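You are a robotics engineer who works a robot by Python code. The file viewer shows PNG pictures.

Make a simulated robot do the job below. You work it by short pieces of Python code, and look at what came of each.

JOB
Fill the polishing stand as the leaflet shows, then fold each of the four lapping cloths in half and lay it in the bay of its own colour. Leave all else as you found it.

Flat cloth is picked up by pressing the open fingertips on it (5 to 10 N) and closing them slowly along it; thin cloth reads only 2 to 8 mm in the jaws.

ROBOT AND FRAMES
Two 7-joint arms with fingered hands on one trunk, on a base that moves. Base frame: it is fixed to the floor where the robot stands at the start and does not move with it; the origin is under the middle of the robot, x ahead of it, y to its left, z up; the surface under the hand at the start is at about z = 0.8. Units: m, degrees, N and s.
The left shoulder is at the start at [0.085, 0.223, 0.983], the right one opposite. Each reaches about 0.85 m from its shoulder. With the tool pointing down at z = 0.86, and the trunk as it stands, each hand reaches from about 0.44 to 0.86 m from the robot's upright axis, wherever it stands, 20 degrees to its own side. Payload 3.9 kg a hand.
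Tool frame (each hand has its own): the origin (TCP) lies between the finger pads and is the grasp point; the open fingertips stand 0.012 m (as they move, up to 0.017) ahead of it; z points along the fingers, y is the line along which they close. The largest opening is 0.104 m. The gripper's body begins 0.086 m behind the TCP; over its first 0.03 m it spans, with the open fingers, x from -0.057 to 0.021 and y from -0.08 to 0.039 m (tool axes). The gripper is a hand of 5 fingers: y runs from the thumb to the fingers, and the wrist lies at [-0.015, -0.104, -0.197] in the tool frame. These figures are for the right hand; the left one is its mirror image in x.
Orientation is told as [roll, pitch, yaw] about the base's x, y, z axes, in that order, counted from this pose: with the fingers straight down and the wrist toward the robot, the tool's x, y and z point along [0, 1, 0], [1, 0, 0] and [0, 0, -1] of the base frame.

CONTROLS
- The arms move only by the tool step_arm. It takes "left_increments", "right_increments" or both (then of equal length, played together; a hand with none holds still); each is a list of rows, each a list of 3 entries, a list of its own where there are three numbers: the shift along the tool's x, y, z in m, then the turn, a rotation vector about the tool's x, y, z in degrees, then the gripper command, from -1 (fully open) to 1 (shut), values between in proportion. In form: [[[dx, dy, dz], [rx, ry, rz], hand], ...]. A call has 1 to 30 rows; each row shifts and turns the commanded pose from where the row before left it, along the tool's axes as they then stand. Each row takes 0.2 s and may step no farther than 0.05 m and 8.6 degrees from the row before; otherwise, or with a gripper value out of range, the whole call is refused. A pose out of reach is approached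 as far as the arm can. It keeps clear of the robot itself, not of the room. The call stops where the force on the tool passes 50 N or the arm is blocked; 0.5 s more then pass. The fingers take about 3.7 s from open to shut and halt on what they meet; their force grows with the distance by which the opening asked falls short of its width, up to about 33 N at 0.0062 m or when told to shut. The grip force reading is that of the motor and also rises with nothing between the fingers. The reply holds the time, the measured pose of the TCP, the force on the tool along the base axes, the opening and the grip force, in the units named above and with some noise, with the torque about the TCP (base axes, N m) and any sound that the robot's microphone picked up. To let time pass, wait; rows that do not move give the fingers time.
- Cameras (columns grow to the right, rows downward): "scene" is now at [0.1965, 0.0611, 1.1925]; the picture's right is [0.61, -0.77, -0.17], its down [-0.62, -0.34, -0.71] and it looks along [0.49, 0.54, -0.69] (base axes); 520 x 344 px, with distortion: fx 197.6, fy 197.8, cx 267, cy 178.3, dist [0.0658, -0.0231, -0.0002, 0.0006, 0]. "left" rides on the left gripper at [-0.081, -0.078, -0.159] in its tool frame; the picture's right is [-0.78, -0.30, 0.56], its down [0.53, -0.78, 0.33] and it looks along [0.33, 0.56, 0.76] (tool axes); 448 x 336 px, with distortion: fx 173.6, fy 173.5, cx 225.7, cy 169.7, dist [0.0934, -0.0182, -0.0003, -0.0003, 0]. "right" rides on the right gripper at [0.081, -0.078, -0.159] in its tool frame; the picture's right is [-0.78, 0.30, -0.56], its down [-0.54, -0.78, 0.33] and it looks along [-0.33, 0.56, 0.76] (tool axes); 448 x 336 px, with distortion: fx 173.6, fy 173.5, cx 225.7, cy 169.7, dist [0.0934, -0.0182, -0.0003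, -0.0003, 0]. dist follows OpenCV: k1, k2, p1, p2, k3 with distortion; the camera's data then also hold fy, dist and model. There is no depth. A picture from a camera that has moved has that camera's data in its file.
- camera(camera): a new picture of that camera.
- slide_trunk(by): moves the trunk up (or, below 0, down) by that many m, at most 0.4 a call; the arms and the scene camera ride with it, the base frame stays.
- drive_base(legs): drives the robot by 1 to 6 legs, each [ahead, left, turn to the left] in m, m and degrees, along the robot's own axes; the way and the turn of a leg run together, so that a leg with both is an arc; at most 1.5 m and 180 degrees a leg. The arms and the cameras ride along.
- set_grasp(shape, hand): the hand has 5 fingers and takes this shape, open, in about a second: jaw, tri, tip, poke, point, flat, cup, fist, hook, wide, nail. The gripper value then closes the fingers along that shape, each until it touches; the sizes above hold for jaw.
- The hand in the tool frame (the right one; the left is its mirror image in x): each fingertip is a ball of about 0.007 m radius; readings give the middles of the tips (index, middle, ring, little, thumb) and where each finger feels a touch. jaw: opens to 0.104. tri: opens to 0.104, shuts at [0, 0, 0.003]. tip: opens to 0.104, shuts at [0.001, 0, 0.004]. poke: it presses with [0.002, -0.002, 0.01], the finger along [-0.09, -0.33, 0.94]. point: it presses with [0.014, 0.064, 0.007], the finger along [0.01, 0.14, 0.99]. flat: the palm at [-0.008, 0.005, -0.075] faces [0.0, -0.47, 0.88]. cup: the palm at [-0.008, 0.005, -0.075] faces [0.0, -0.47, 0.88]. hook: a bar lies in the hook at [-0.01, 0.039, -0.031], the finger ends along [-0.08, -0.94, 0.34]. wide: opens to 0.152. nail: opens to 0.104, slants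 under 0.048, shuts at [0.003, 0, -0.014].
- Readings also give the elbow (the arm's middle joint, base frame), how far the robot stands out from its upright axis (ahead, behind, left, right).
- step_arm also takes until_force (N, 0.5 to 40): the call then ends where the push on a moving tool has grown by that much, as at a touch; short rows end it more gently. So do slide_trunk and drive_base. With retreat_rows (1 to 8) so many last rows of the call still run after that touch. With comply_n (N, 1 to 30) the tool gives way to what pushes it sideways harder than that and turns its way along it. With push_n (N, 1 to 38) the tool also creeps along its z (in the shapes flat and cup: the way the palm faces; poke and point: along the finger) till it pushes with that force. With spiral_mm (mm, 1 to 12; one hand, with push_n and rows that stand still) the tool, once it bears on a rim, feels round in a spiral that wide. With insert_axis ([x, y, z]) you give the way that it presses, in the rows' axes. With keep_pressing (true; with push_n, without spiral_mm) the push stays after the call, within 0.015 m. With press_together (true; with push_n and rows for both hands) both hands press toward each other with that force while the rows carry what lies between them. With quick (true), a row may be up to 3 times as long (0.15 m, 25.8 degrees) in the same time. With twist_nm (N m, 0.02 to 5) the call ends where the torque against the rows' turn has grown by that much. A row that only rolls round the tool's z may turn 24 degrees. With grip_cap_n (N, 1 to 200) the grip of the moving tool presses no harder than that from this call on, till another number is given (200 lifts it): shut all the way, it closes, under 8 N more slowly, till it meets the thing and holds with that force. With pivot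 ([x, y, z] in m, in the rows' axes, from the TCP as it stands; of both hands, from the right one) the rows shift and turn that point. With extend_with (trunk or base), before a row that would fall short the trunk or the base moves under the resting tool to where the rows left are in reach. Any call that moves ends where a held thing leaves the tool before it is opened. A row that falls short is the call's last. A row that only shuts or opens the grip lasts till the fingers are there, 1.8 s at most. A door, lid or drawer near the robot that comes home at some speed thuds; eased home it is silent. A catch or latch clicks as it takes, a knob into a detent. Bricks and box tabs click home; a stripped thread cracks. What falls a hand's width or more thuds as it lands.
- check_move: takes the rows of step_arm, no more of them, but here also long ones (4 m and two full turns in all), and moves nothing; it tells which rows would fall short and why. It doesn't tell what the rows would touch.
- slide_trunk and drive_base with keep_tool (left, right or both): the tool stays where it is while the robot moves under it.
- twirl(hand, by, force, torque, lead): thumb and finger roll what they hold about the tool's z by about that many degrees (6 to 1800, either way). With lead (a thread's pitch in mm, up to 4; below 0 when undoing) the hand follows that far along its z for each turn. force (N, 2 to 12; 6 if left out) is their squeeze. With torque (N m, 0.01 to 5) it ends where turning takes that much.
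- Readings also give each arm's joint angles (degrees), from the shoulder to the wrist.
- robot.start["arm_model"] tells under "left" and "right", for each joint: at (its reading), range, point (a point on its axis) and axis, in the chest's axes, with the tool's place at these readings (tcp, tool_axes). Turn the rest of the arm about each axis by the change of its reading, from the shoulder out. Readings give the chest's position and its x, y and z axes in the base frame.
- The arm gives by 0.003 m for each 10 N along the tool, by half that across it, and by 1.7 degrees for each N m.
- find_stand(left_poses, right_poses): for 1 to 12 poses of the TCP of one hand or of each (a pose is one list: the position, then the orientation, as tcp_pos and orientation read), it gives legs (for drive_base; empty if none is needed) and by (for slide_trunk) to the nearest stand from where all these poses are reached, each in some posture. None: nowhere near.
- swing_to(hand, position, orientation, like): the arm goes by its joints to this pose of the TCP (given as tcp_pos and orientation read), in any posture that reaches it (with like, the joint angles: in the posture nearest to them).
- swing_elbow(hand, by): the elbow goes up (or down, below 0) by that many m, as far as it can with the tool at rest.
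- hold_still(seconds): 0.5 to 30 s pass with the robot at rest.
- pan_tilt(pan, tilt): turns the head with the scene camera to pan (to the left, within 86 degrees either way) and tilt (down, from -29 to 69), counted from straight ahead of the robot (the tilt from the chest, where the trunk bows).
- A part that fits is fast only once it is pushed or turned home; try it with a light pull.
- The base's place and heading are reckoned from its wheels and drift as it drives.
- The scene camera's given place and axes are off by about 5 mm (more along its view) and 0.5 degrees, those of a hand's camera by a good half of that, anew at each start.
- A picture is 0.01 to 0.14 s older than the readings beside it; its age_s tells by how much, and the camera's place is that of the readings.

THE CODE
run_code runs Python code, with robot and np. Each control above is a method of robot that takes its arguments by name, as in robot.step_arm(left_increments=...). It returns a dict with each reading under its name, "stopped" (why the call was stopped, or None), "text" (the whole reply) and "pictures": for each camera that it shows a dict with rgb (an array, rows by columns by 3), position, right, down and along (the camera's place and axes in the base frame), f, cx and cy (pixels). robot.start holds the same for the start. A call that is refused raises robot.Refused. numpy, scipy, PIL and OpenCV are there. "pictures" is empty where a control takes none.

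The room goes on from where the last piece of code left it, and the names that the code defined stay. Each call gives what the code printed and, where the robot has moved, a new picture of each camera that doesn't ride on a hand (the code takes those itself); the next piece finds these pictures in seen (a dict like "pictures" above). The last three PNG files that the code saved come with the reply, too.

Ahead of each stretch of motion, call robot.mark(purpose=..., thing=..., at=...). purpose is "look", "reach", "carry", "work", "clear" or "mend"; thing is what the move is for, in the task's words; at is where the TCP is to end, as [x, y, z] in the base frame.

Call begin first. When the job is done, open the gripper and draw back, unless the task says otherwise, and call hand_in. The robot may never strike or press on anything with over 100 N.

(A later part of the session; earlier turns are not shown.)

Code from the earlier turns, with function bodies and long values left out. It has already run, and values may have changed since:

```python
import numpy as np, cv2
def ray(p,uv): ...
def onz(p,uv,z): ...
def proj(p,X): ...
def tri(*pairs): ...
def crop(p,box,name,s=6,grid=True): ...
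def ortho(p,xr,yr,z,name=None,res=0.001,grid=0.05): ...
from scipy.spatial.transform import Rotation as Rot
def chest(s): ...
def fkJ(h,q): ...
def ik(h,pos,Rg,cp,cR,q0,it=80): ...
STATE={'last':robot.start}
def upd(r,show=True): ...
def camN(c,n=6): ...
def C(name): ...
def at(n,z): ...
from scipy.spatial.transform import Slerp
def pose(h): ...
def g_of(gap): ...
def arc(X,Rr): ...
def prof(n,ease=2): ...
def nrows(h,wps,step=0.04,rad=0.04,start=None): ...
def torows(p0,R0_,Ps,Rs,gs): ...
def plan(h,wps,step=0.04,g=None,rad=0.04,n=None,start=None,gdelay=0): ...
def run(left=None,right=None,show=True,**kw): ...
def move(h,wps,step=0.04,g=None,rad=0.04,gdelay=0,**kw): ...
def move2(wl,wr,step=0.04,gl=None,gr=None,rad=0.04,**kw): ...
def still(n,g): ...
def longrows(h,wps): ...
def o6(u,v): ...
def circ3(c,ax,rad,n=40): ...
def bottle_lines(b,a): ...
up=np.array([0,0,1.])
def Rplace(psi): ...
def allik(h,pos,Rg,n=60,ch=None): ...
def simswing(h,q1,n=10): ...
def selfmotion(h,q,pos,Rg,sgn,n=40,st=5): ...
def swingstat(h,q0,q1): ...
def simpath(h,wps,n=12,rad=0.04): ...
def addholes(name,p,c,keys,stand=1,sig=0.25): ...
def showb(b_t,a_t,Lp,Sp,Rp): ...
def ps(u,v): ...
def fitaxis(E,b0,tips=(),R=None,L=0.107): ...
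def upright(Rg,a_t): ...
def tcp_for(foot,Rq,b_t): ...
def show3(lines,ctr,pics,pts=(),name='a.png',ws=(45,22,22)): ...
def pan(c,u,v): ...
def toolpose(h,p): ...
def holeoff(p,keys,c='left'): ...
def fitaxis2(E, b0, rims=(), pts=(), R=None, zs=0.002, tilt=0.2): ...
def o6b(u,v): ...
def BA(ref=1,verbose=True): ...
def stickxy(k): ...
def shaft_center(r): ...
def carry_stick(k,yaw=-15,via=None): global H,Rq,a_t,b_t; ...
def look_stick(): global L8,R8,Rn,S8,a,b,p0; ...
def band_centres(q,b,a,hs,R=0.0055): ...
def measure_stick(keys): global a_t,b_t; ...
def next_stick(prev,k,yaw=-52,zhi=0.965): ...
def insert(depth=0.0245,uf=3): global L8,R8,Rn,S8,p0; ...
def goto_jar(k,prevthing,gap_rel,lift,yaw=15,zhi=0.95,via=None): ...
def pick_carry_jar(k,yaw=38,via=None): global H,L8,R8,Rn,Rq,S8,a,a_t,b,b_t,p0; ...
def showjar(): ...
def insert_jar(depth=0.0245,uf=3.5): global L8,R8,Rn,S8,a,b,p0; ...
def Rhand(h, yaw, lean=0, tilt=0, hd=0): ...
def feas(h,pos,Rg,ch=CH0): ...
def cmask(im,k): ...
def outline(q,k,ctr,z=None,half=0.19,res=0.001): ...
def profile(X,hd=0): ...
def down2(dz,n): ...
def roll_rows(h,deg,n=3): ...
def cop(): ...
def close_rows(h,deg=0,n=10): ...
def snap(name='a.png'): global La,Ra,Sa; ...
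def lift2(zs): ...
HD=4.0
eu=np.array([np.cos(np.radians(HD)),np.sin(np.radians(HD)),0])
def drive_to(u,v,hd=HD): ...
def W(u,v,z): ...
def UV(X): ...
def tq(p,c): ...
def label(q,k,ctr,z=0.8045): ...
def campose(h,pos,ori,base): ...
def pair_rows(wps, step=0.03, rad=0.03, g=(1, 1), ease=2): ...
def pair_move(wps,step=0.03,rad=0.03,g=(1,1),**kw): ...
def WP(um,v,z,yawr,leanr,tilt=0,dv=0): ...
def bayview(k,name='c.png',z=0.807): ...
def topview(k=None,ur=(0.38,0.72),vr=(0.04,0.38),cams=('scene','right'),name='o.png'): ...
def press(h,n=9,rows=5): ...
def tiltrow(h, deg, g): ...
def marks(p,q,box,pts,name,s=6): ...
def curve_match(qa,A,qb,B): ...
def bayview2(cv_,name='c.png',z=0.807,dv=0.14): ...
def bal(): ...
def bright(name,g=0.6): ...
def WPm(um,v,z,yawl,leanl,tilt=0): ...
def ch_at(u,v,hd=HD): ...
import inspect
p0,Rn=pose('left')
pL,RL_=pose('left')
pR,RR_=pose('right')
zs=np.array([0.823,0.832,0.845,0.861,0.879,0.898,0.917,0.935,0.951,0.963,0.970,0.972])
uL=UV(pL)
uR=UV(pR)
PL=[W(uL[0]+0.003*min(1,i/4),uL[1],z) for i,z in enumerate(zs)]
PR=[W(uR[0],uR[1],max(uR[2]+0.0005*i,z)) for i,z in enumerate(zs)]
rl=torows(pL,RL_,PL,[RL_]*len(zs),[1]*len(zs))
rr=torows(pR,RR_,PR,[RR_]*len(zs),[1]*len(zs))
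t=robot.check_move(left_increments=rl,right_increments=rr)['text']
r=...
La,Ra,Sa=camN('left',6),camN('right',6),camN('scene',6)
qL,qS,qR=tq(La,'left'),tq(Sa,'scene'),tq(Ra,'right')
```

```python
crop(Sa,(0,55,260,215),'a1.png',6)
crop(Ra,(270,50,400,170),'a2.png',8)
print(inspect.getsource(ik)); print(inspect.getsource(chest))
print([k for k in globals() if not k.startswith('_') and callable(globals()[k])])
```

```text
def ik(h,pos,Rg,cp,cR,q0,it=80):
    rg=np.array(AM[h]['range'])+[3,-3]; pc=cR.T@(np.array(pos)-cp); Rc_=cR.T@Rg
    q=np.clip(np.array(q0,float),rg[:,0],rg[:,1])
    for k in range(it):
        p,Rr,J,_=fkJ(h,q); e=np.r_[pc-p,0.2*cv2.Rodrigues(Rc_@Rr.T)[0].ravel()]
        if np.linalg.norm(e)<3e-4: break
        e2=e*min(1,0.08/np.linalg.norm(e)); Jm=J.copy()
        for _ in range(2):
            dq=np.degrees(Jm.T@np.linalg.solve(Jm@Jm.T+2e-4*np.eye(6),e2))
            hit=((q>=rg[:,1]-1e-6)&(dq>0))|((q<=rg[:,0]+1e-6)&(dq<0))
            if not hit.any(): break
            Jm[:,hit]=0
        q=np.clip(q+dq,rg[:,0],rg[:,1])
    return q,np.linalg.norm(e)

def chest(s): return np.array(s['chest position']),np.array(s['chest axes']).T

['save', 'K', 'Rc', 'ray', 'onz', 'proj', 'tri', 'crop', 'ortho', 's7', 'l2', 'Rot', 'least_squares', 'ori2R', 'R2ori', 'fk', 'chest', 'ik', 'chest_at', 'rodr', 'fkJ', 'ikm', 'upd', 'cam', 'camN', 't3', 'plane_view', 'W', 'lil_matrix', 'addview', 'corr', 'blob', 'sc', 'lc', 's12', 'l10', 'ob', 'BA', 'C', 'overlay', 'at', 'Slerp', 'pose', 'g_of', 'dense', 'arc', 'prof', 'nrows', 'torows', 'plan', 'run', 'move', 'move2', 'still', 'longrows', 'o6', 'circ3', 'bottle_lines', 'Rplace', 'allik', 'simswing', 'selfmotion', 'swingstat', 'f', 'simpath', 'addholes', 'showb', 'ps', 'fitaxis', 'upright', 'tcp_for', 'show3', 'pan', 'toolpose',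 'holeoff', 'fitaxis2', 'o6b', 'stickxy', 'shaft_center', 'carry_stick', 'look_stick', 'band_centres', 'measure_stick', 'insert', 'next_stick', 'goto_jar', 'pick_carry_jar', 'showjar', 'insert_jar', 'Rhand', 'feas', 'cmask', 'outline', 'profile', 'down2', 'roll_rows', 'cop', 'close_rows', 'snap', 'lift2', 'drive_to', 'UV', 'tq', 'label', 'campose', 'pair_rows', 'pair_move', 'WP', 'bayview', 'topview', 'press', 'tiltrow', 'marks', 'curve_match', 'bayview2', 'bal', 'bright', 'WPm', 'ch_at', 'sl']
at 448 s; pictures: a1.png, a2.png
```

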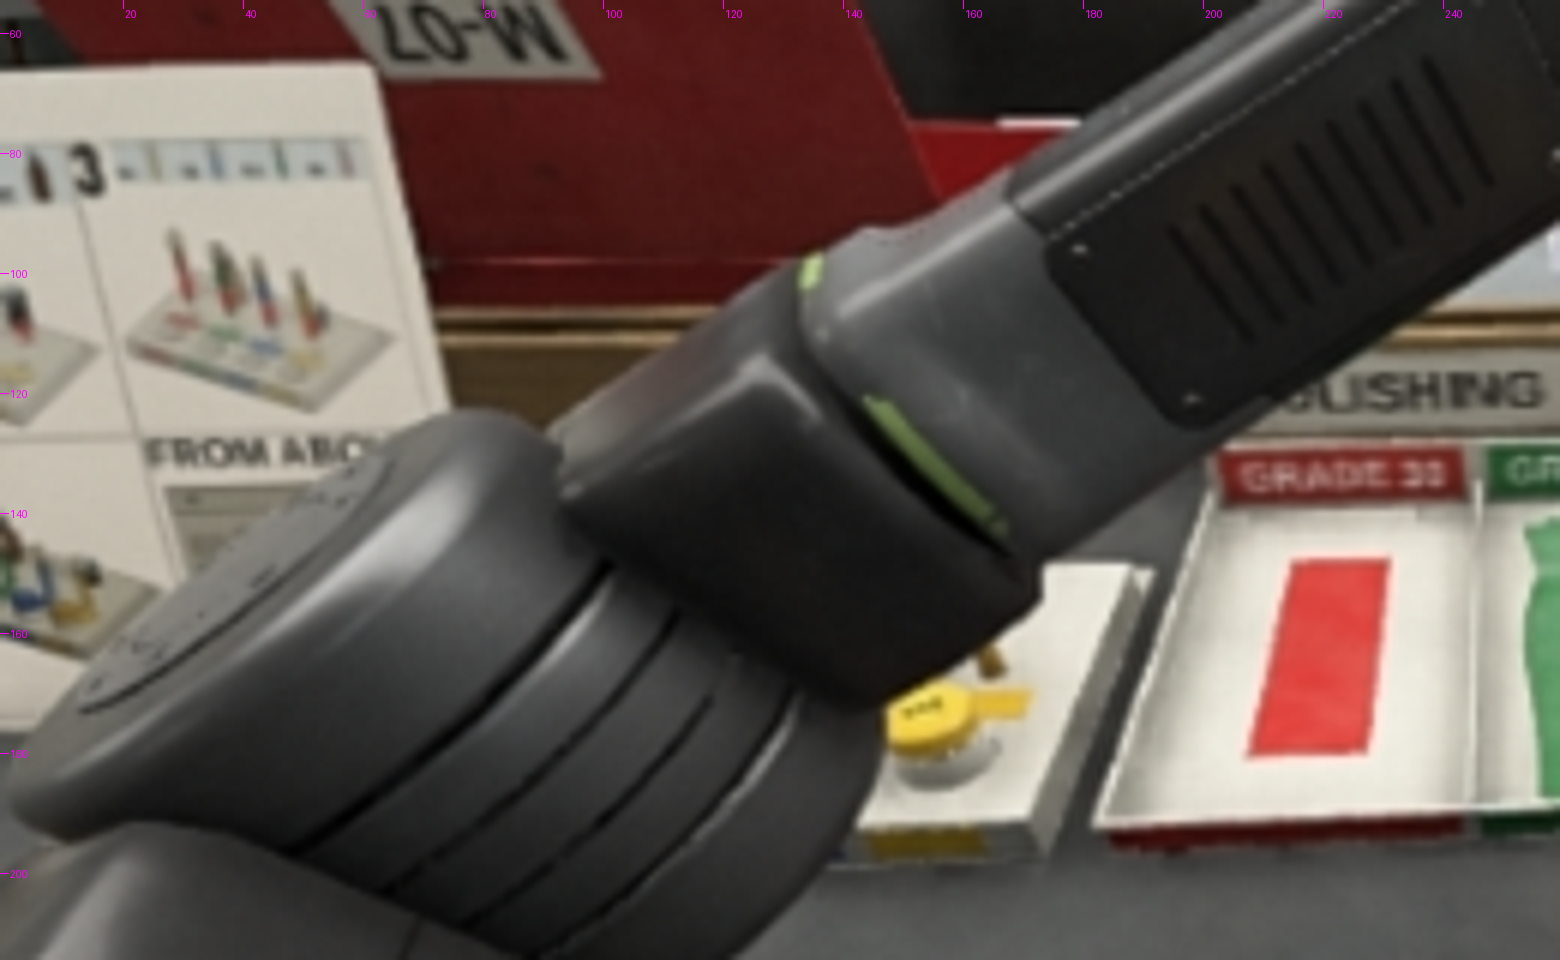

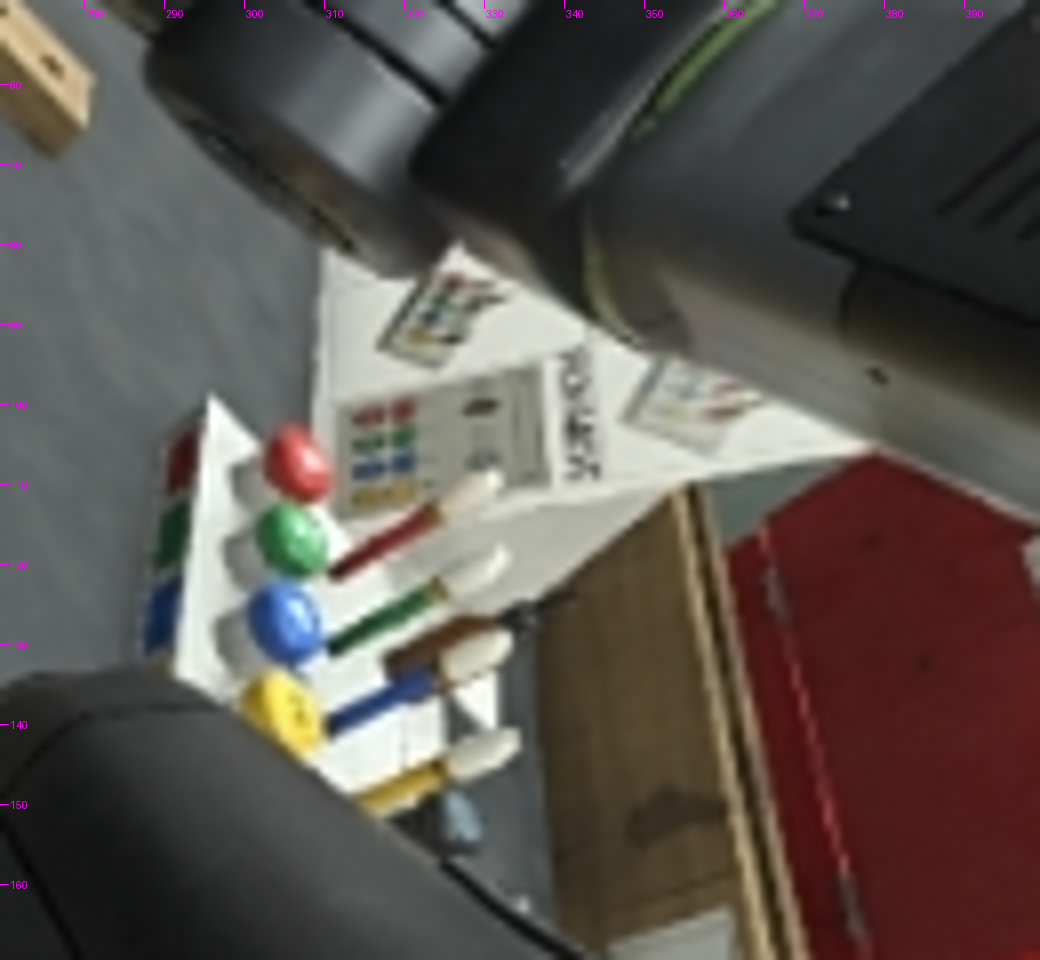

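```python
print('wall front top',onz(qS,(182,192),0.8215).round(3),'wall back',onz(qS,(201,138.5),0.8215).round(3),'divider',onz(qS,(244.5,189),0.8215).round(3),onz(qS,(245.5,136),0.8215).round(3))
print('stand front-right bottom',onz(qS,(174,197.5),0.802).round(3),' top',[onz(qS,(170.5,191),z).round(3) for z in (0.825,0.83,0.835)],' back top',[onz(qS,(187.5,148.5),z).round(3) for z in (0.825,0.83,0.835)])
print('leaflet bottom right',onz(qR,(309,114),0.802).round(3))
for u in (0.78,0.82,0.86,0.90):
    d=ray(qS,(61,64.5))[0]; X=qS['position']+d*(u-qS['position'][0])/d[0]; print(X.round(3),np.ravel(proj(qR,X[None])).round(0))
print('label',label(qS,'r',(0.855,0.206)))
```

```text
wall front top [0.703 0.289 0.822] wall back [0.975 0.293 0.822] divider [0.707 0.125 0.821] [0.989 0.131 0.822]
stand front-right bottom [0.702 0.315 0.802]  top [array([0.704, 0.318, 0.825]), array([0.699, 0.315, 0.83 ]), array([0.694, 0.312, 0.835])]  back top [array([0.905, 0.323, 0.825]), array([0.898, 0.32 , 0.83 ]), array([0.89 , 0.317, 0.835])]
leaflet bottom right [0.82  0.638 0.802]
[0.78  0.456 1.099] [404.  78.]
[0.82  0.488 1.09 ] [403.  85.]
[0.86  0.521 1.081] [402.  90.]
[0.9   0.553 1.071] [402.  95.]
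label (array([0.8508, 0.2094]), np.float64(1.2), np.int64(10447))
at 448 s; pictures: none, as the robot has not moved
```

```python
SEP=0.1655; hdT=HD+0.3; uN=0.766
def WPr(v,z,th,yawl,leanl,tilt,du=0.0,off=0.017):
    s,c=np.sin(np.radians(th)),np.cos(np.radians(th))
    sep=np.sqrt(SEP**2-off**2)
    return (W(uN+du+sep,v+off*s+0.001,z-off*c),Rhand('left',-yawl,leanl,tilt,hdT),W(uN+du,v,z),Rhand('right',90,0,tilt,hdT))
PATH=[(0.296,0.955,0,86,6,0),(0.299,0.922,0,86,6,2),(0.280,0.905,12,86,7,6),(0.238,0.888,38,87,8,11),(0.208,0.860,62,88,9,15),(0.186,0.838,80,90,10,17),(0.175,0.826,90,92,10,17)]
r=STATE['last']; ch0=chest(r); x0,y0,h0=r['robot x, y, heading']
obs={'stickY':(0.808,0.354,0.912),'stickR':(0.808,0.52,0.912),'bottle':(0.868,0.49,0.93),'leaf top':(0.97,0.61,1.05),'leaf mid':(0.9,0.625,0.93)}
for bu,bv in ((0.235,0.15),(0.24,0.17)):
    ch=ch_at(bu,bv); print('base',bu,bv)
    q={h:np.array(r[h+'_joint angles'],float) for h in ('left','right')}
    for P in [(0.10,0.97,0,86,6,0)]+PATH:
        w=WPr(*P); out=''
        for h,pos,Rg in (('left',w[0],w[1]),('right',w[2],w[3])):
            q[h],e=ik(h,pos,Rg,*ch,q[h]); out+=' %s e %.4f q %s'%(h,e,np.round(q[h]))
            if h=='left':
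                pts_=UV(fkJ(h,q[h])[3]@ch[1].T+ch[0]); el,wr=pts_[3],pts_[6]
                seg=el+np.linspace(0,1,20)[:,None]*(wr-el)
                out+=' el %s d %s'%(el.round(2),[round(float(np.linalg.norm(seg-np.array(o),axis=1).min()),2) for o in obs.values()])
        print(P[:2],out)
```

```text
base 0.235 0.15
(0.1, 0.97)  left e 0.0052 q [118. -12. -63.   7.  99. -84. -66.] el [0.63 0.29 1.07] d [0.22, 0.33, 0.32, 0.43, 0.44] right e 0.0001 q [111.  28. -67.  82. 112. -85. -30.]
(0.296, 0.955)  left e 0.0002 q [111.  17. -61.  33. 101. -92. -68.] el [0.64 0.45 1.03] d [0.16, 0.19, 0.18, 0.25, 0.28] right e 0.0001 q [114.  -0. -72.  63. 106. -76. -25.]
(0.299, 0.922)  left e 0.0000 q [107.  19. -62.  38. 100. -90. -67.] el [0.63 0.46 1.01] d [0.14, 0.17, 0.15, 0.25, 0.26] right e 0.0000 q [110.   1. -73.  67. 104. -72. -24.]
(0.28, 0.905)  left e 0.0000 q [106.  18. -65.  42.  97. -88. -64.] el [0.64 0.45 1.01] d [0.12, 0.17, 0.16, 0.27, 0.28] right e 0.0000 q [106.   7. -73.  74. 104. -68. -25.]
(0.238, 0.888)  left e 0.0001 q [107.  14. -68.  42.  93. -86. -62.] el [0.64 0.43 1.01] d [0.11, 0.19, 0.18, 0.31, 0.31] right e 0.0001 q [100.  17. -70.  83. 104. -64. -28.]
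(0.208, 0.86)  left e 0.0001 q [106.  10. -71.  42.  91. -85. -61.] el [0.65 0.41 1.  ] d [0.1, 0.2, 0.2, 0.34, 0.32] right e 0.0001 q [ 94.  23. -69.  88. 105. -61. -32.]
(0.186, 0.838)  left e 0.0001 q [105.   6. -72.  39.  89. -84. -62.] el [0.65 0.39 1.  ] d [0.1, 0.22, 0.21, 0.36, 0.34] right e 0.0000 q [ 90.  27. -68.  90. 106. -59. -36.]
(0.175, 0.826)  left e 0.0001 q [105.   4. -72.  36.  89. -84. -65.] el [0.65 0.37 1.  ] d [0.11, 0.23, 0.22, 0.37, 0.35] right e 0.0000 q [ 89.  29. -68.  91. 107. -59. -38.]
base 0.24 0.17
(0.1, 0.97)  left e 0.0057 q [118. -13. -63.   7.  99. -83. -64.] el [0.63 0.3  1.07] d [0.21, 0.32, 0.31, 0.42, 0.44] right e 0.0001 q [111.  31. -66.  85. 113. -86. -31.]
(0.296, 0.955)  left e 0.0000 q [110.  17. -61.  37. 101. -91. -64.] el [0.64 0.47 1.03] d [0.16, 0.18, 0.17, 0.24, 0.27] right e 0.0001 q [114.   3. -72.  68. 106. -77. -23.]
(0.299, 0.922)  left e 0.0000 q [107.  19. -62.  42.  99. -89. -63.] el [0.64 0.48 1.01] d [0.14, 0.16, 0.15, 0.24, 0.26] right e 0.0000 q [109.   5. -73.  72. 104. -72. -23.]
(0.28, 0.905)  left e 0.0000 q [106.  18. -65.  44.  96. -87. -61.] el [0.64 0.47 1.01] d [0.13, 0.16, 0.15, 0.27, 0.27] right e 0.0000 q [105.  11. -72.  78. 104. -68. -24.]
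(0.238, 0.888)  left e 0.0001 q [106.  13. -68.  44.  93. -85. -59.] el [0.65 0.44 1.01] d [0.11, 0.18, 0.18, 0.3, 0.3] right e 0.0001 q [100.  20. -70.  86. 105. -65. -28.]
(0.208, 0.86)  left e 0.0001 q [106.   8. -71.  42.  90. -84. -58.] el [0.65 0.42 1.  ] d [0.1, 0.19, 0.19, 0.33, 0.32] right e 0.0001 q [ 94.  26. -68.  90. 106. -62. -33.]
(0.186, 0.838)  left e 0.0001 q [105.   5. -72.  40.  89. -83. -60.] el [0.65 0.4  1.  ] d [0.1, 0.21, 0.21, 0.35, 0.33] right e 0.0000 q [ 90.  30. -67.  92. 107. -60. -37.]
(0.175, 0.826)  left e 0.0001 q [105.   2. -73.  36.  89. -83. -63.] el [0.65 0.38 1.  ] d [0.1, 0.22, 0.22, 0.37, 0.34] right e 0.0000 q [ 88.  32. -67.  93. 108. -60. -39.]
at 448 s; pictures: none, as the robot has not moved
```

```python
robot.mark(purpose='carry',thing='red lapping cloth',at=W(0.93,0.193,0.826).tolist())
drive_to(0.238,0.16)
snap(); qS=tq(Sa,'scene')
print('label',label(qS,'r',(0.855,0.206)), label(tq(La,'left'),'r',(0.855,0.206)))
print(UV(pose('left')[0]),UV(pose('right')[0]))
ortho(qS,(0.66,1.04),(0.06,0.40),0.8215,'o.png',res=0.0005,grid=0.05)
```

```text
leg [ 0.131  0.068 -0.1  ]
stopped None dt 2.8 u,v 0.24 0.162 4.0 gaps 0.0 0.0083
label (array([0.8506, 0.2111]), np.float64(1.0), np.int64(10447)) None
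[0.75402082 0.0012051  0.9721    ] [ 0.58875938 -0.00107239  0.9723    ]
at 450 s; pictures: scene, a.png, o.png
```

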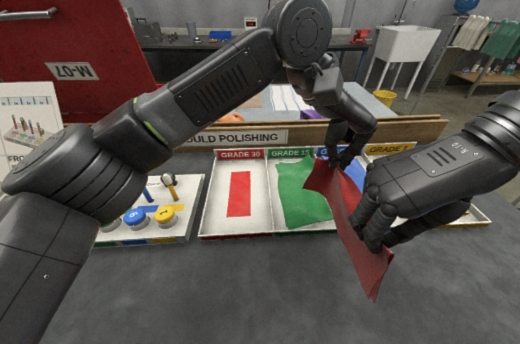

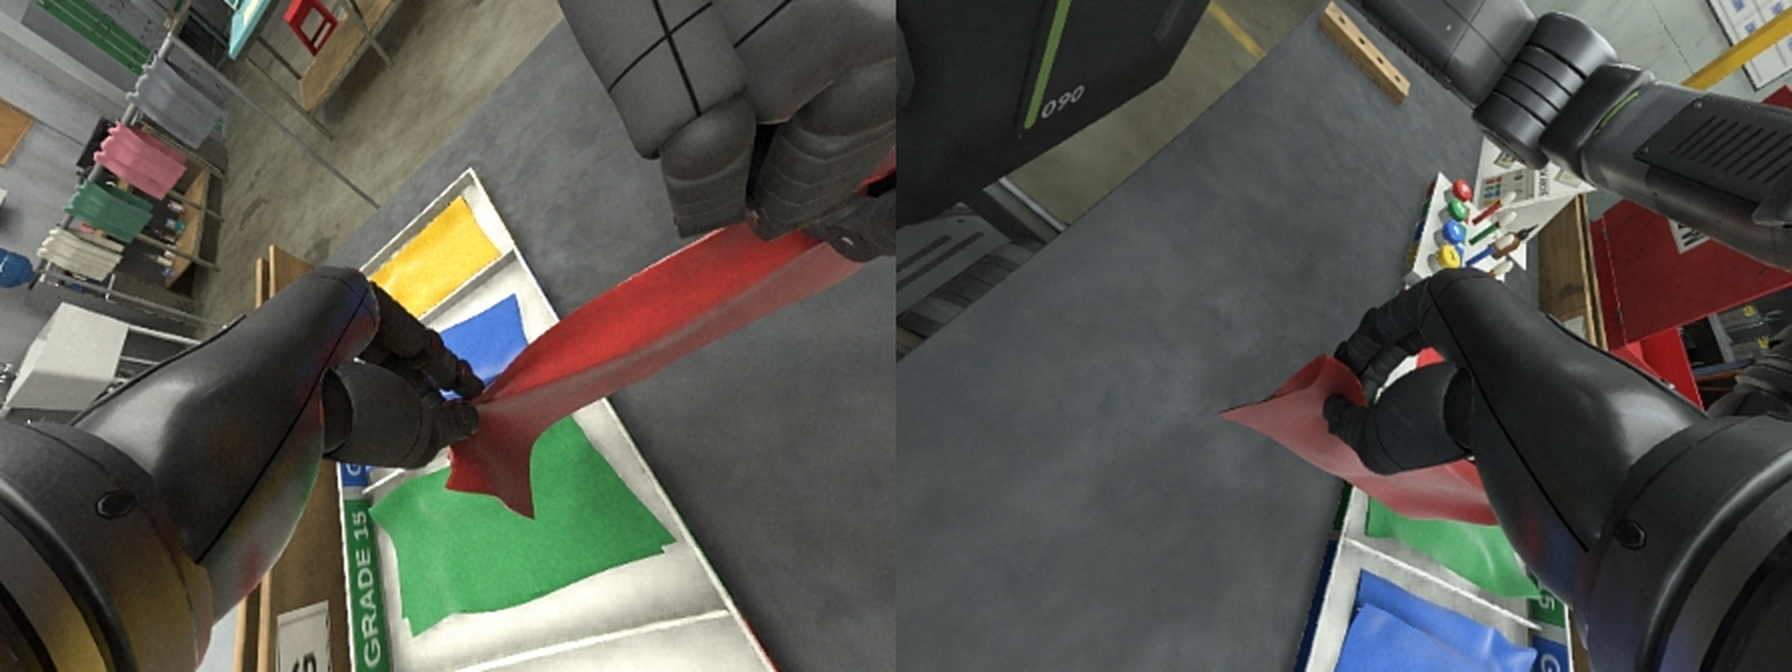

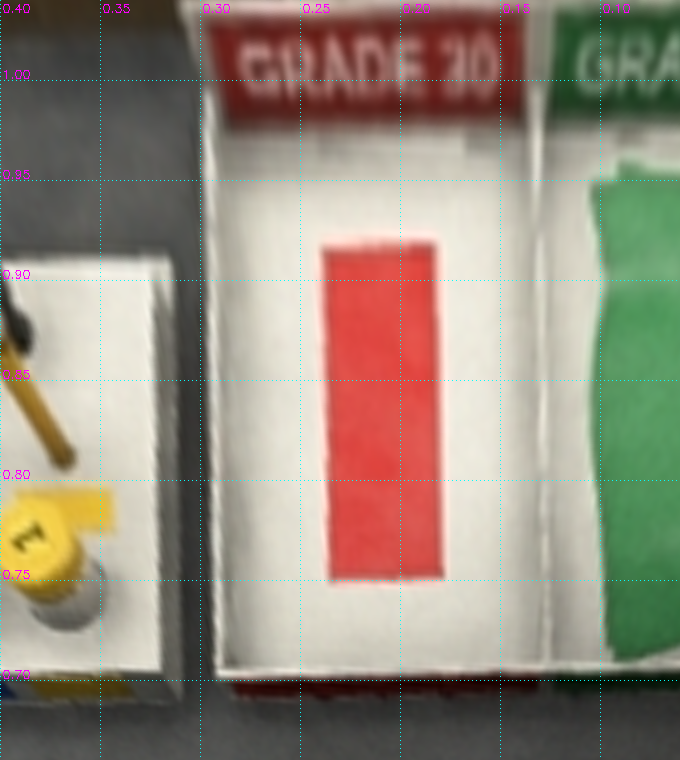

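```python
hdT=HD+1.0; uN=0.763
def WPr(v,z,th,yawl,leanl,tilt,du=0.0,off=0.017):
    s,c=np.sin(np.radians(th)),np.cos(np.radians(th))
    sep=np.sqrt(SEP**2-off**2)
    return (W(uN+du+sep,v+off*s+0.003,z-off*c),Rhand('left',-yawl,leanl,tilt,hdT),W(uN+du,v,z),Rhand('right',90,0,tilt,hdT))
PATH=[(0.299,0.958,0,86,7,1),(0.300,0.922,0,86,7,3),(0.281,0.905,12,86,7,6),(0.239,0.888,38,87,8,11),(0.209,0.860,62,88,9,15),(0.188,0.838,80,90,10,17),(0.177,0.826,90,92,10,17)]
wps=[WPr(0.17,0.975,0,87,4,0,du=-0.07,off=0.010)]+[WPr(*P) for P in PATH]
rl1,rr1=pair_rows(wps[:3],0.04,0.05); print(len(rl1))
t=robot.check_move(left_increments=rl1,right_increments=rr1)['text']; print(t)
rl,rr=pair_rows(wps,0.026,0.03); print(len(rl))
if len(rl)<=30: print(robot.check_move(left_increments=rl,right_increments=rr)['text'])
```

```text
12
every row is in reach
left fingertips at the last pose, as now bent (base frame): [[0.896, 0.364, 0.9], [0.918, 0.369, 0.903], [0.921, 0.372, 0.973], [0.932, 0.374, 0.979], [0.905, 0.376, 0.901]]
right fingertips at the last pose, as now bent (base frame): [[0.732, 0.362, 0.92], [0.749, 0.361, 0.92], [0.768, 0.346, 0.987], [0.779, 0.346, 0.992], [0.74, 0.347, 0.922]]
23
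every row is in reach
left fingertips at the last pose, as now bent (base frame): [[0.904, 0.261, 0.82], [0.925, 0.262, 0.824], [0.927, 0.246, 0.892], [0.938, 0.246, 0.899], [0.913, 0.271, 0.825]]
right fingertips at the last pose, as now bent (base frame): [[0.74, 0.24, 0.826], [0.758, 0.239, 0.826], [0.777, 0.208, 0.887], [0.788, 0.207, 0.892], [0.749, 0.225, 0.825]]
at 450 s; pictures: scene
```

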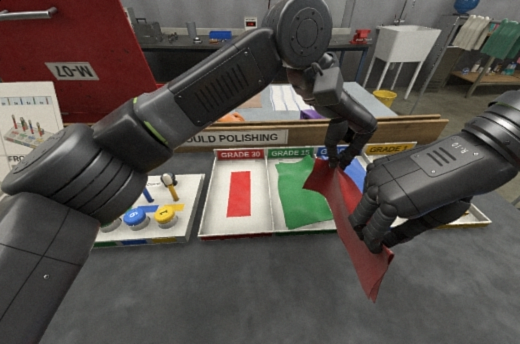

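```python
r=pair_move(wps[:3],step=0.036,rad=0.05)
snap(); crop(Sa,(150,90,290,260),'a2.png',6)
```

```text
stopped: None t 454.4
  left [0.9048 0.3669 0.9058] [7.2, 2.5, -80.9] F [0.2, 0.2, -0.6] gap 0.0 gf 15.0 q [106.  21. -62.  46.  98. -88. -61.]
  right [0.7411 0.353  0.9219] [0.0, -2.7, 94.9] F [0.7, 0.1, -0.2] gap 0.0083 gf 15.4 q [110.   6. -73.  73. 105. -71. -23.]
  | left joints allow a turn about the tool's z of: [20.0, -90.0]
  | right joints allow a turn about the tool's z of: [130.0, -50.0]
at 455 s; pictures: scene, a.png, a2.png
```

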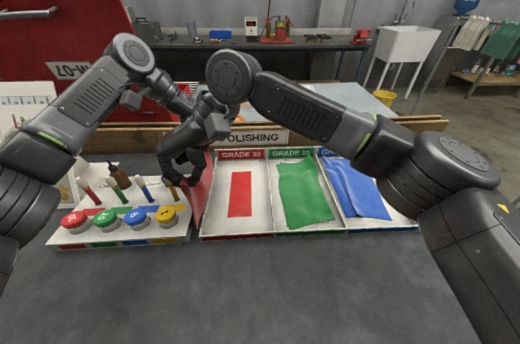

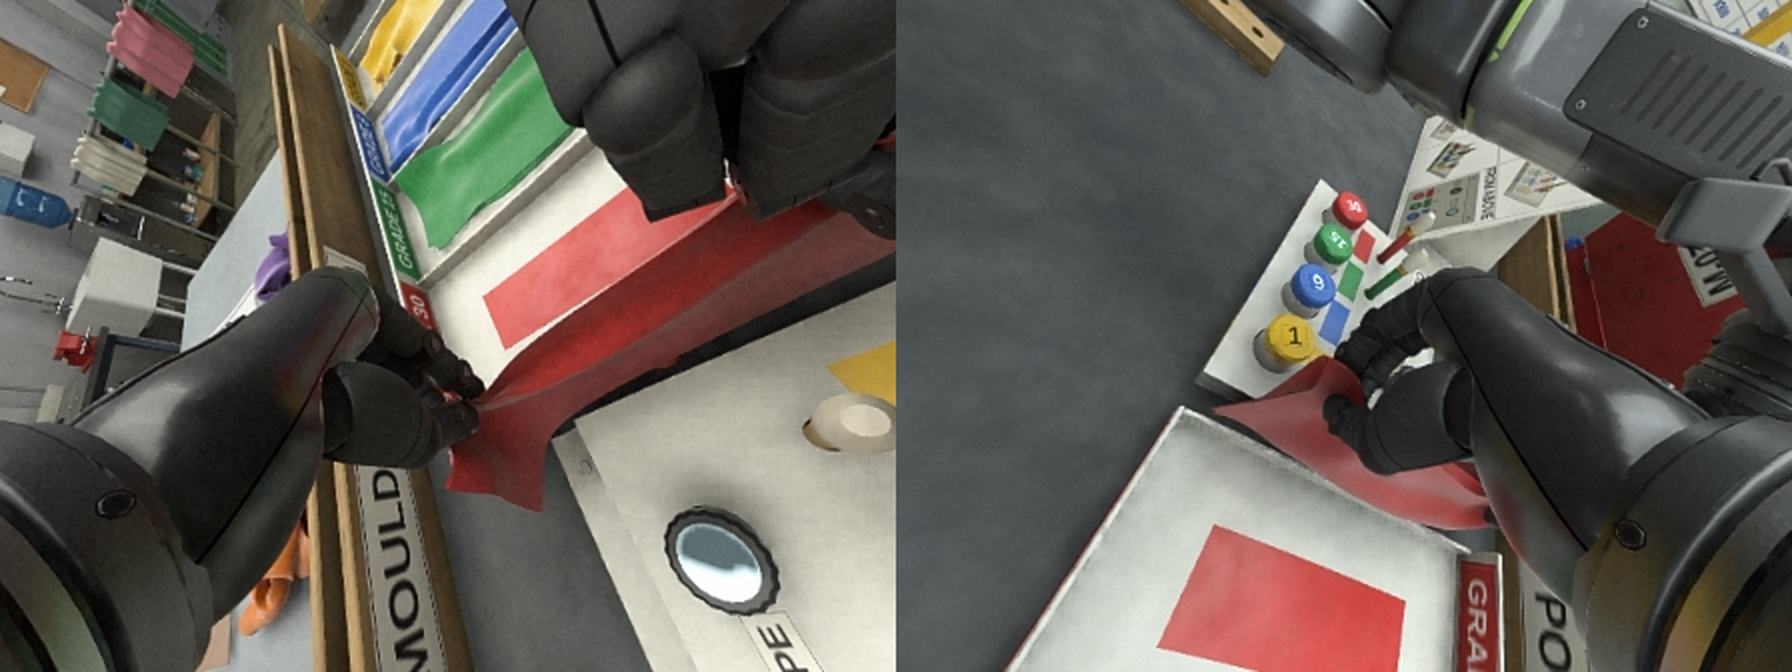

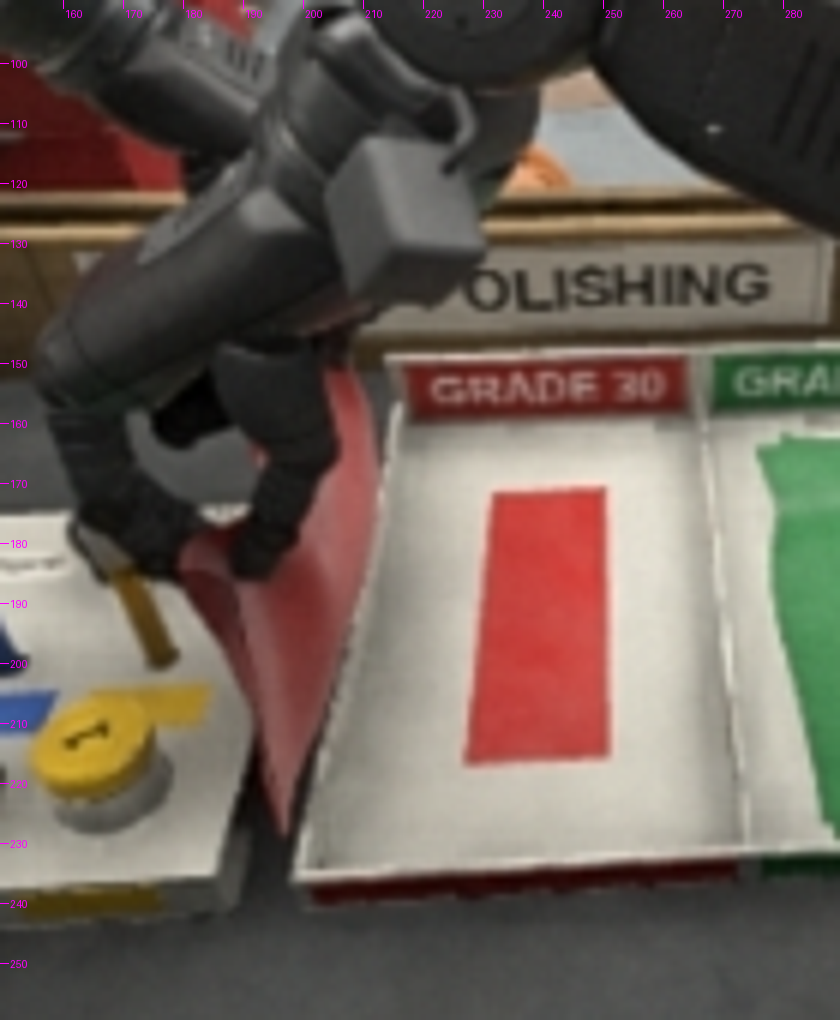

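```python
r=pair_move(wps[3:],step=0.02,rad=0.02)
print(UV(pose('left')[0]),UV(pose('right')[0]))
snap(); bayview2(0.21)
```

```text
stopped: None t 458.0
  left [0.9114 0.2601 0.826 ] [9.3, 17.3, -87.2] F [-1.6, 0.0, 0.0] gap 0.0 gf 15.4 q [104.   4. -72.  41.  88. -84. -60.]
  right [0.7485 0.2302 0.8258] [0.1, -17.1, 95.1] F [1.8, 0.5, 0.5] gap 0.0083 gf 15.0 q [ 88.  32. -67.  94. 108. -60. -38.]
  | left joints allow a turn about the tool's z of: [10.0, -100.0]
  | right joints allow a turn about the tool's z of: [190.0, -140.0]
[0.92732353 0.19589036 0.826     ] [0.76273463 0.17742652 0.8258    ]
at 458 s; pictures: scene, a.png, t.png, c.png
```

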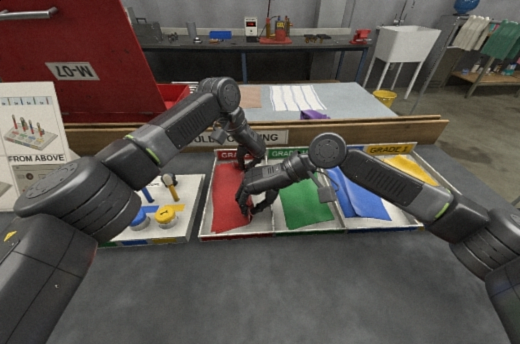

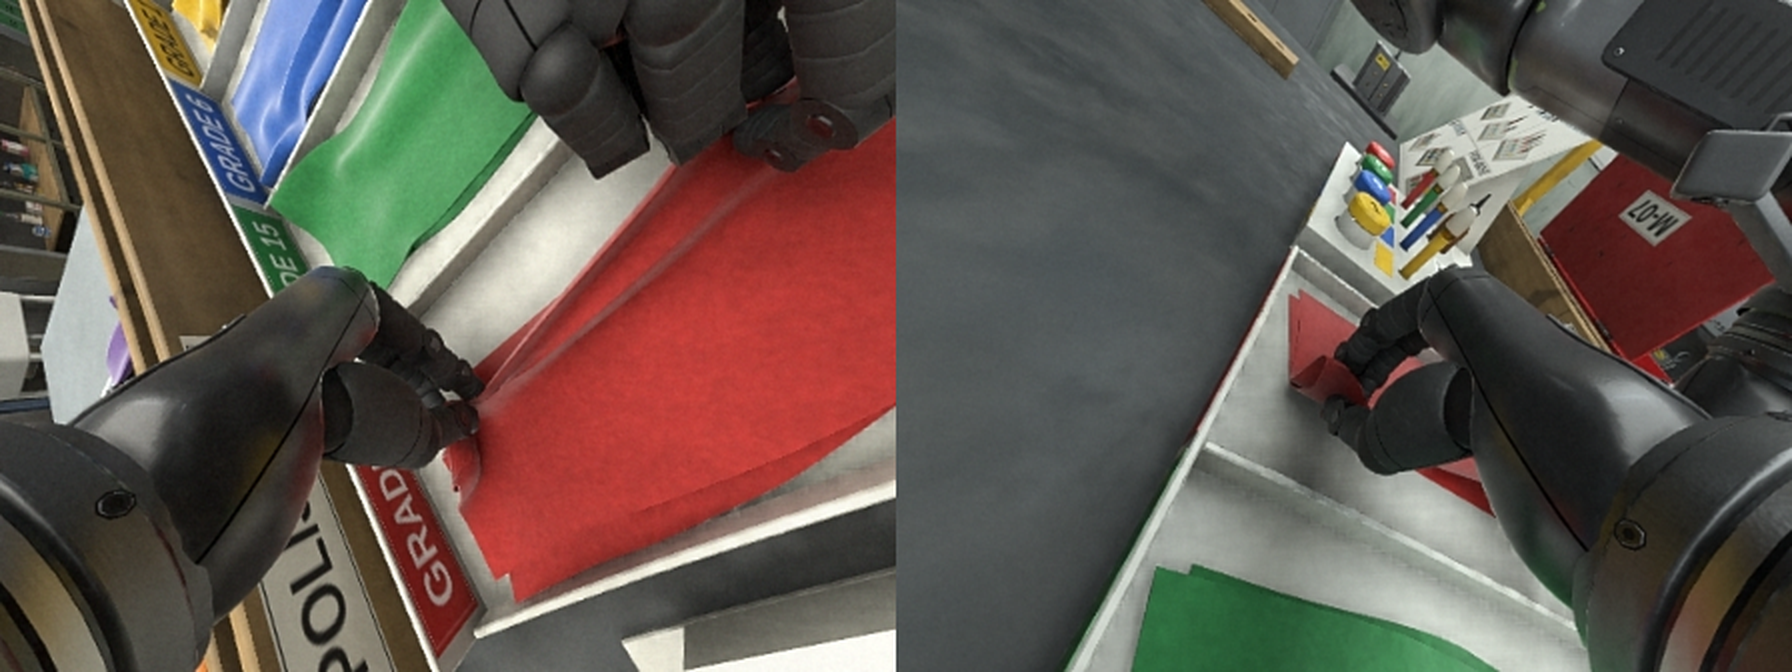

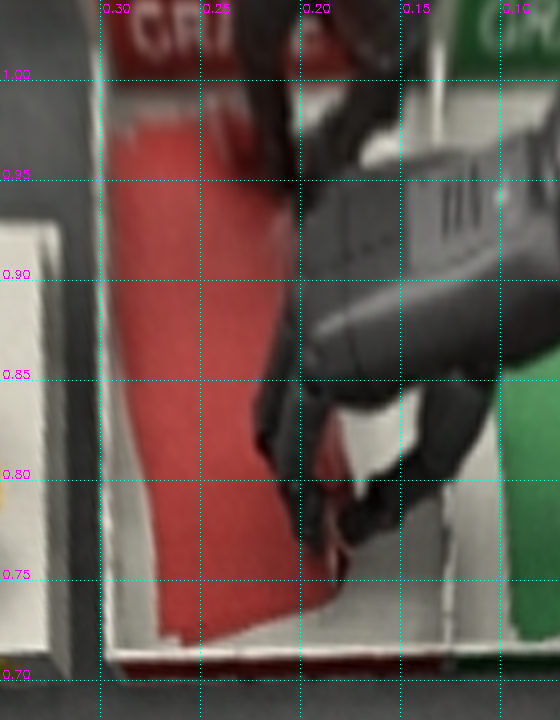

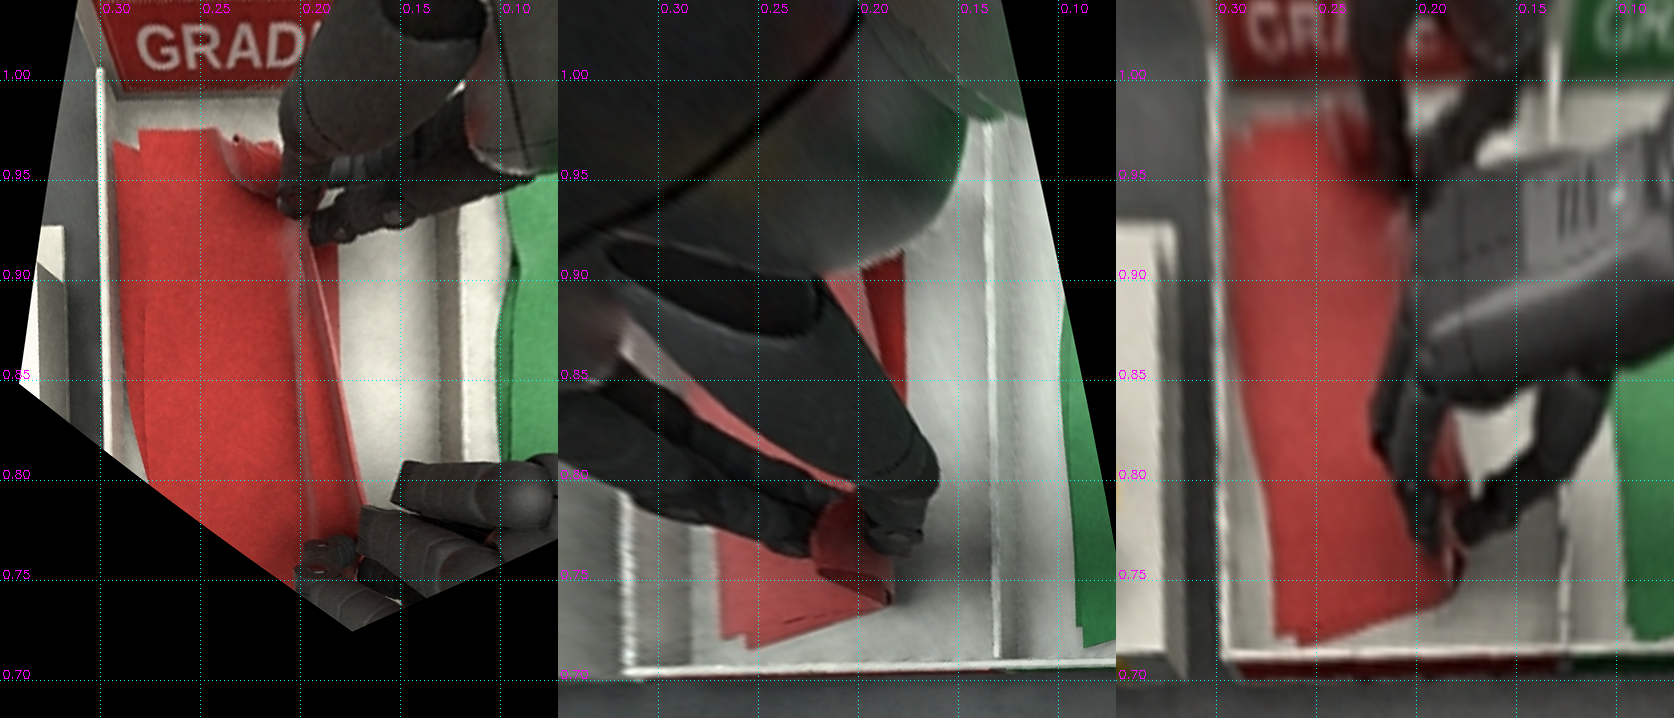

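```python
robot.mark(purpose='carry',thing='red lapping cloth',at=W(0.931,0.174,0.825).tolist())
for yw,ln,tl in ((-96,11,19),(-94,12,17),(-92,12,15)):
    r=pair_move([(W(0.931,0.174,0.825),Rhand('left',yw,ln,tl,hdT),W(0.767,0.174,0.8255),Rhand('right',90,0,20,hdT))],step=0.009)
    if r: break
snap(); bayview2(0.21)
```

```text
stopped: None t 460.1
  left [0.9159 0.2398 0.8248] [9.0, 20.2, -91.2] F [-0.5, 0.3, -0.4] gap 0.0 gf 14.8 q [108.  -2. -79.  30.  93. -84. -67.]
  right [0.753  0.2267 0.8256] [0.2, -20.0, 94.9] F [0.8, 0.4, 0.2] gap 0.0083 gf 14.9 q [ 86.  33. -65.  93. 110. -59. -41.]
  | left joints allow a turn about the tool's z of: [0.0, -100.0]
  | right joints allow a turn about the tool's z of: [190.0, -100.0]
at 460 s; pictures: scene, a.png, t.png, c.png
```

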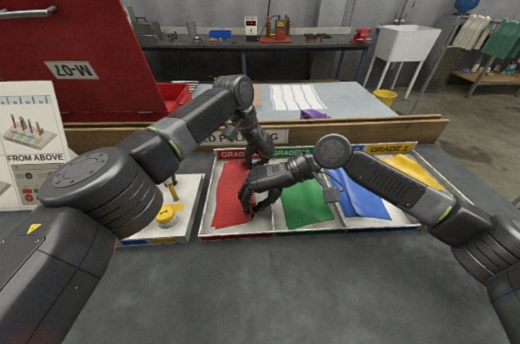

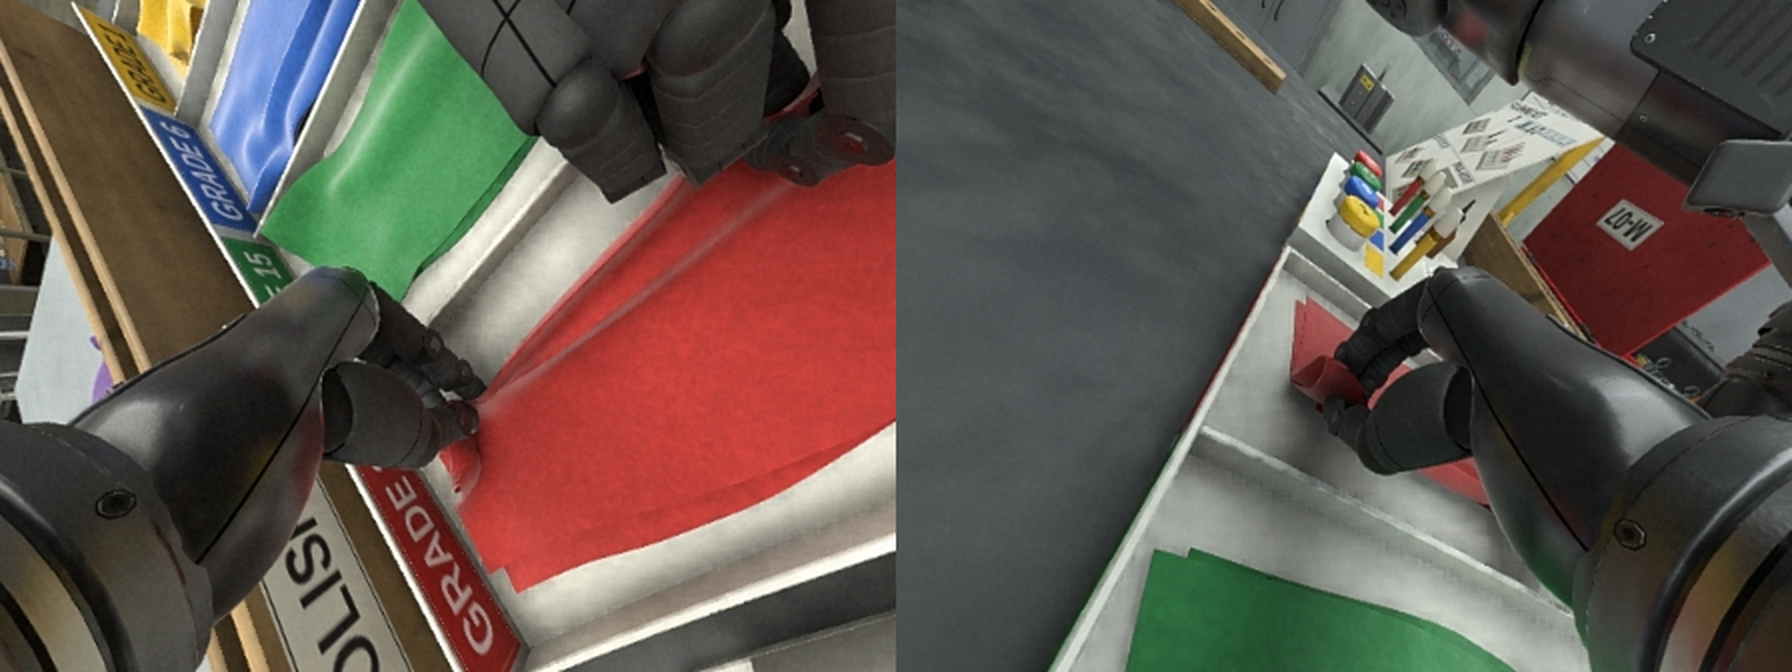

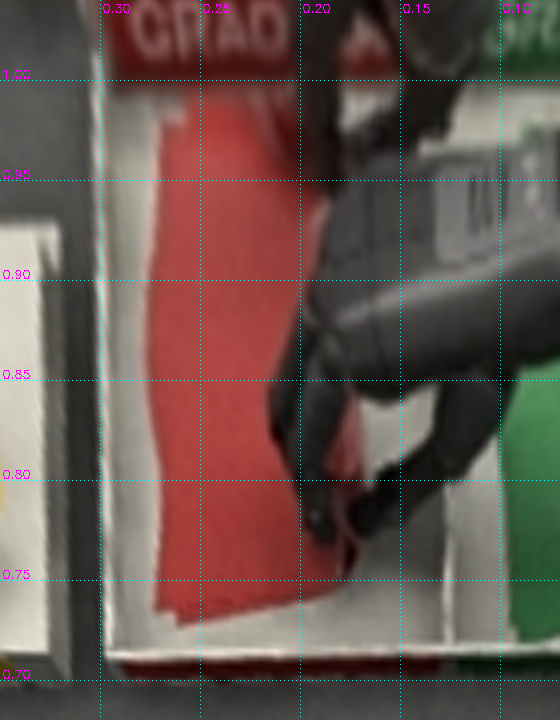

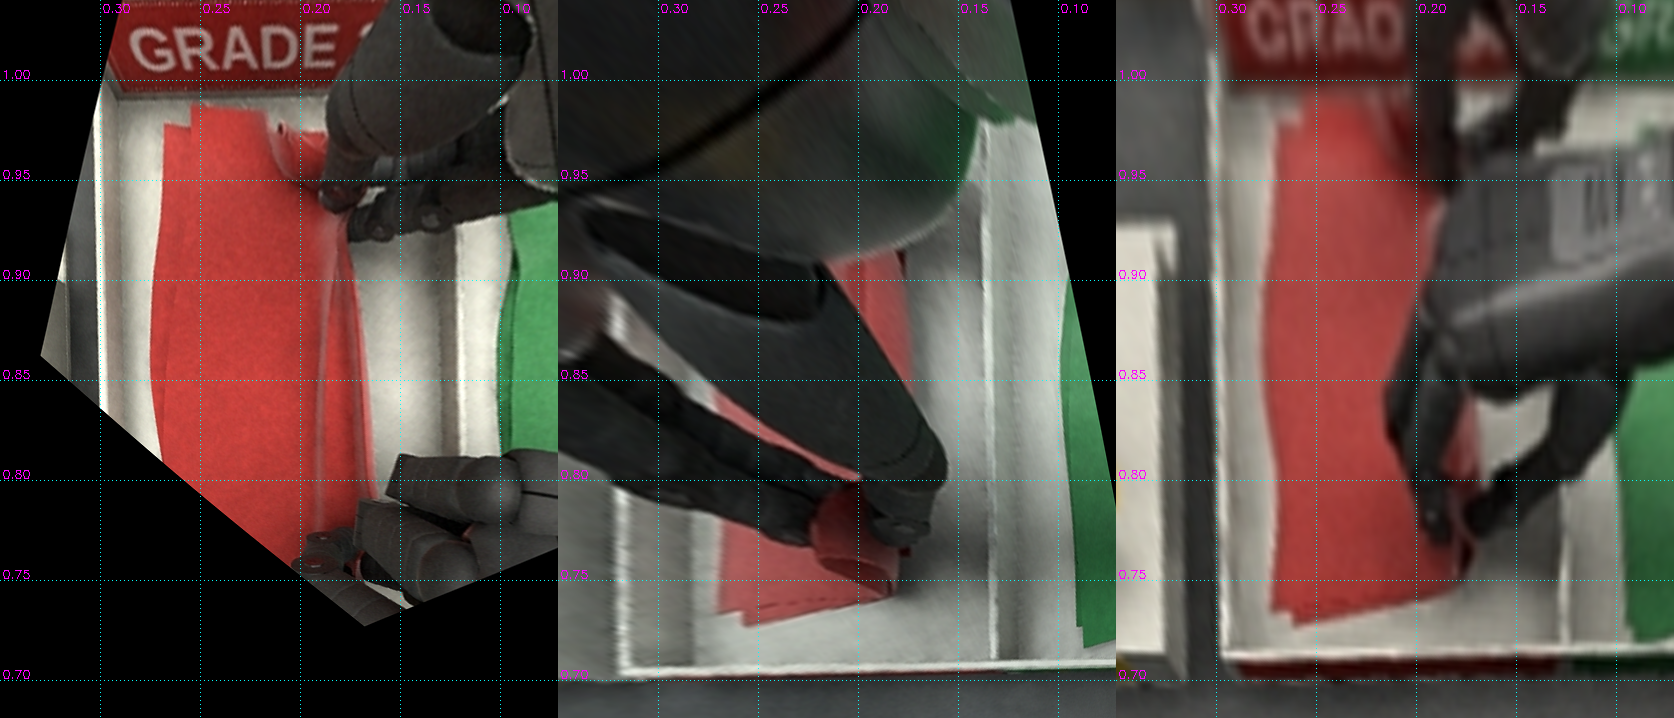

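```python
robot.mark(purpose='clear',thing='red lapping cloth',at=W(0.922,0.170,0.872).tolist())
p0,Rn=pose('left'); g20=g_of(0.022)
R2=Rhand('left',-90,10,10,hdT); sl=Slerp([0,1],Rot.from_matrix([Rn,R2]))
Ps=[p0,W(0.931,0.171,0.832),W(0.930,0.166,0.844),W(0.927,0.165,0.858),W(0.923,0.168,0.869),W(0.921,0.170,0.873)]
Rs=[Rn,Rn,Rn]+list(sl([0.35,0.8,1]).as_matrix())
rows=torows(p0,Rn,Ps,Rs,[g20]*6); rows[0]=[[0,0,0],[0,0,0],g20]
t=robot.check_move(left_increments=rows)['text']; print(t)
if t.startswith('every'):
    run(left=rows); snap(); bayview2(0.21)
```

```text
every row is in reach
left fingertips at the last pose, as now bent (base frame): [[0.899, 0.232, 0.867], [0.921, 0.235, 0.872], [0.921, 0.228, 0.941], [0.932, 0.229, 0.948], [0.908, 0.243, 0.87]]
stopped: None t 462.4
  left [0.9061 0.2351 0.8726] [10.0, 10.0, -85.1] F [-0.1, 0.4, -0.6] gap 0.0214 gf 0.1 q [108.   6. -73.  45.  96. -81. -55.]
  | left joints allow a turn about the tool's z of: [10.0, -160.0]
at 462 s; pictures: scene, a.png, t.png, c.png
```

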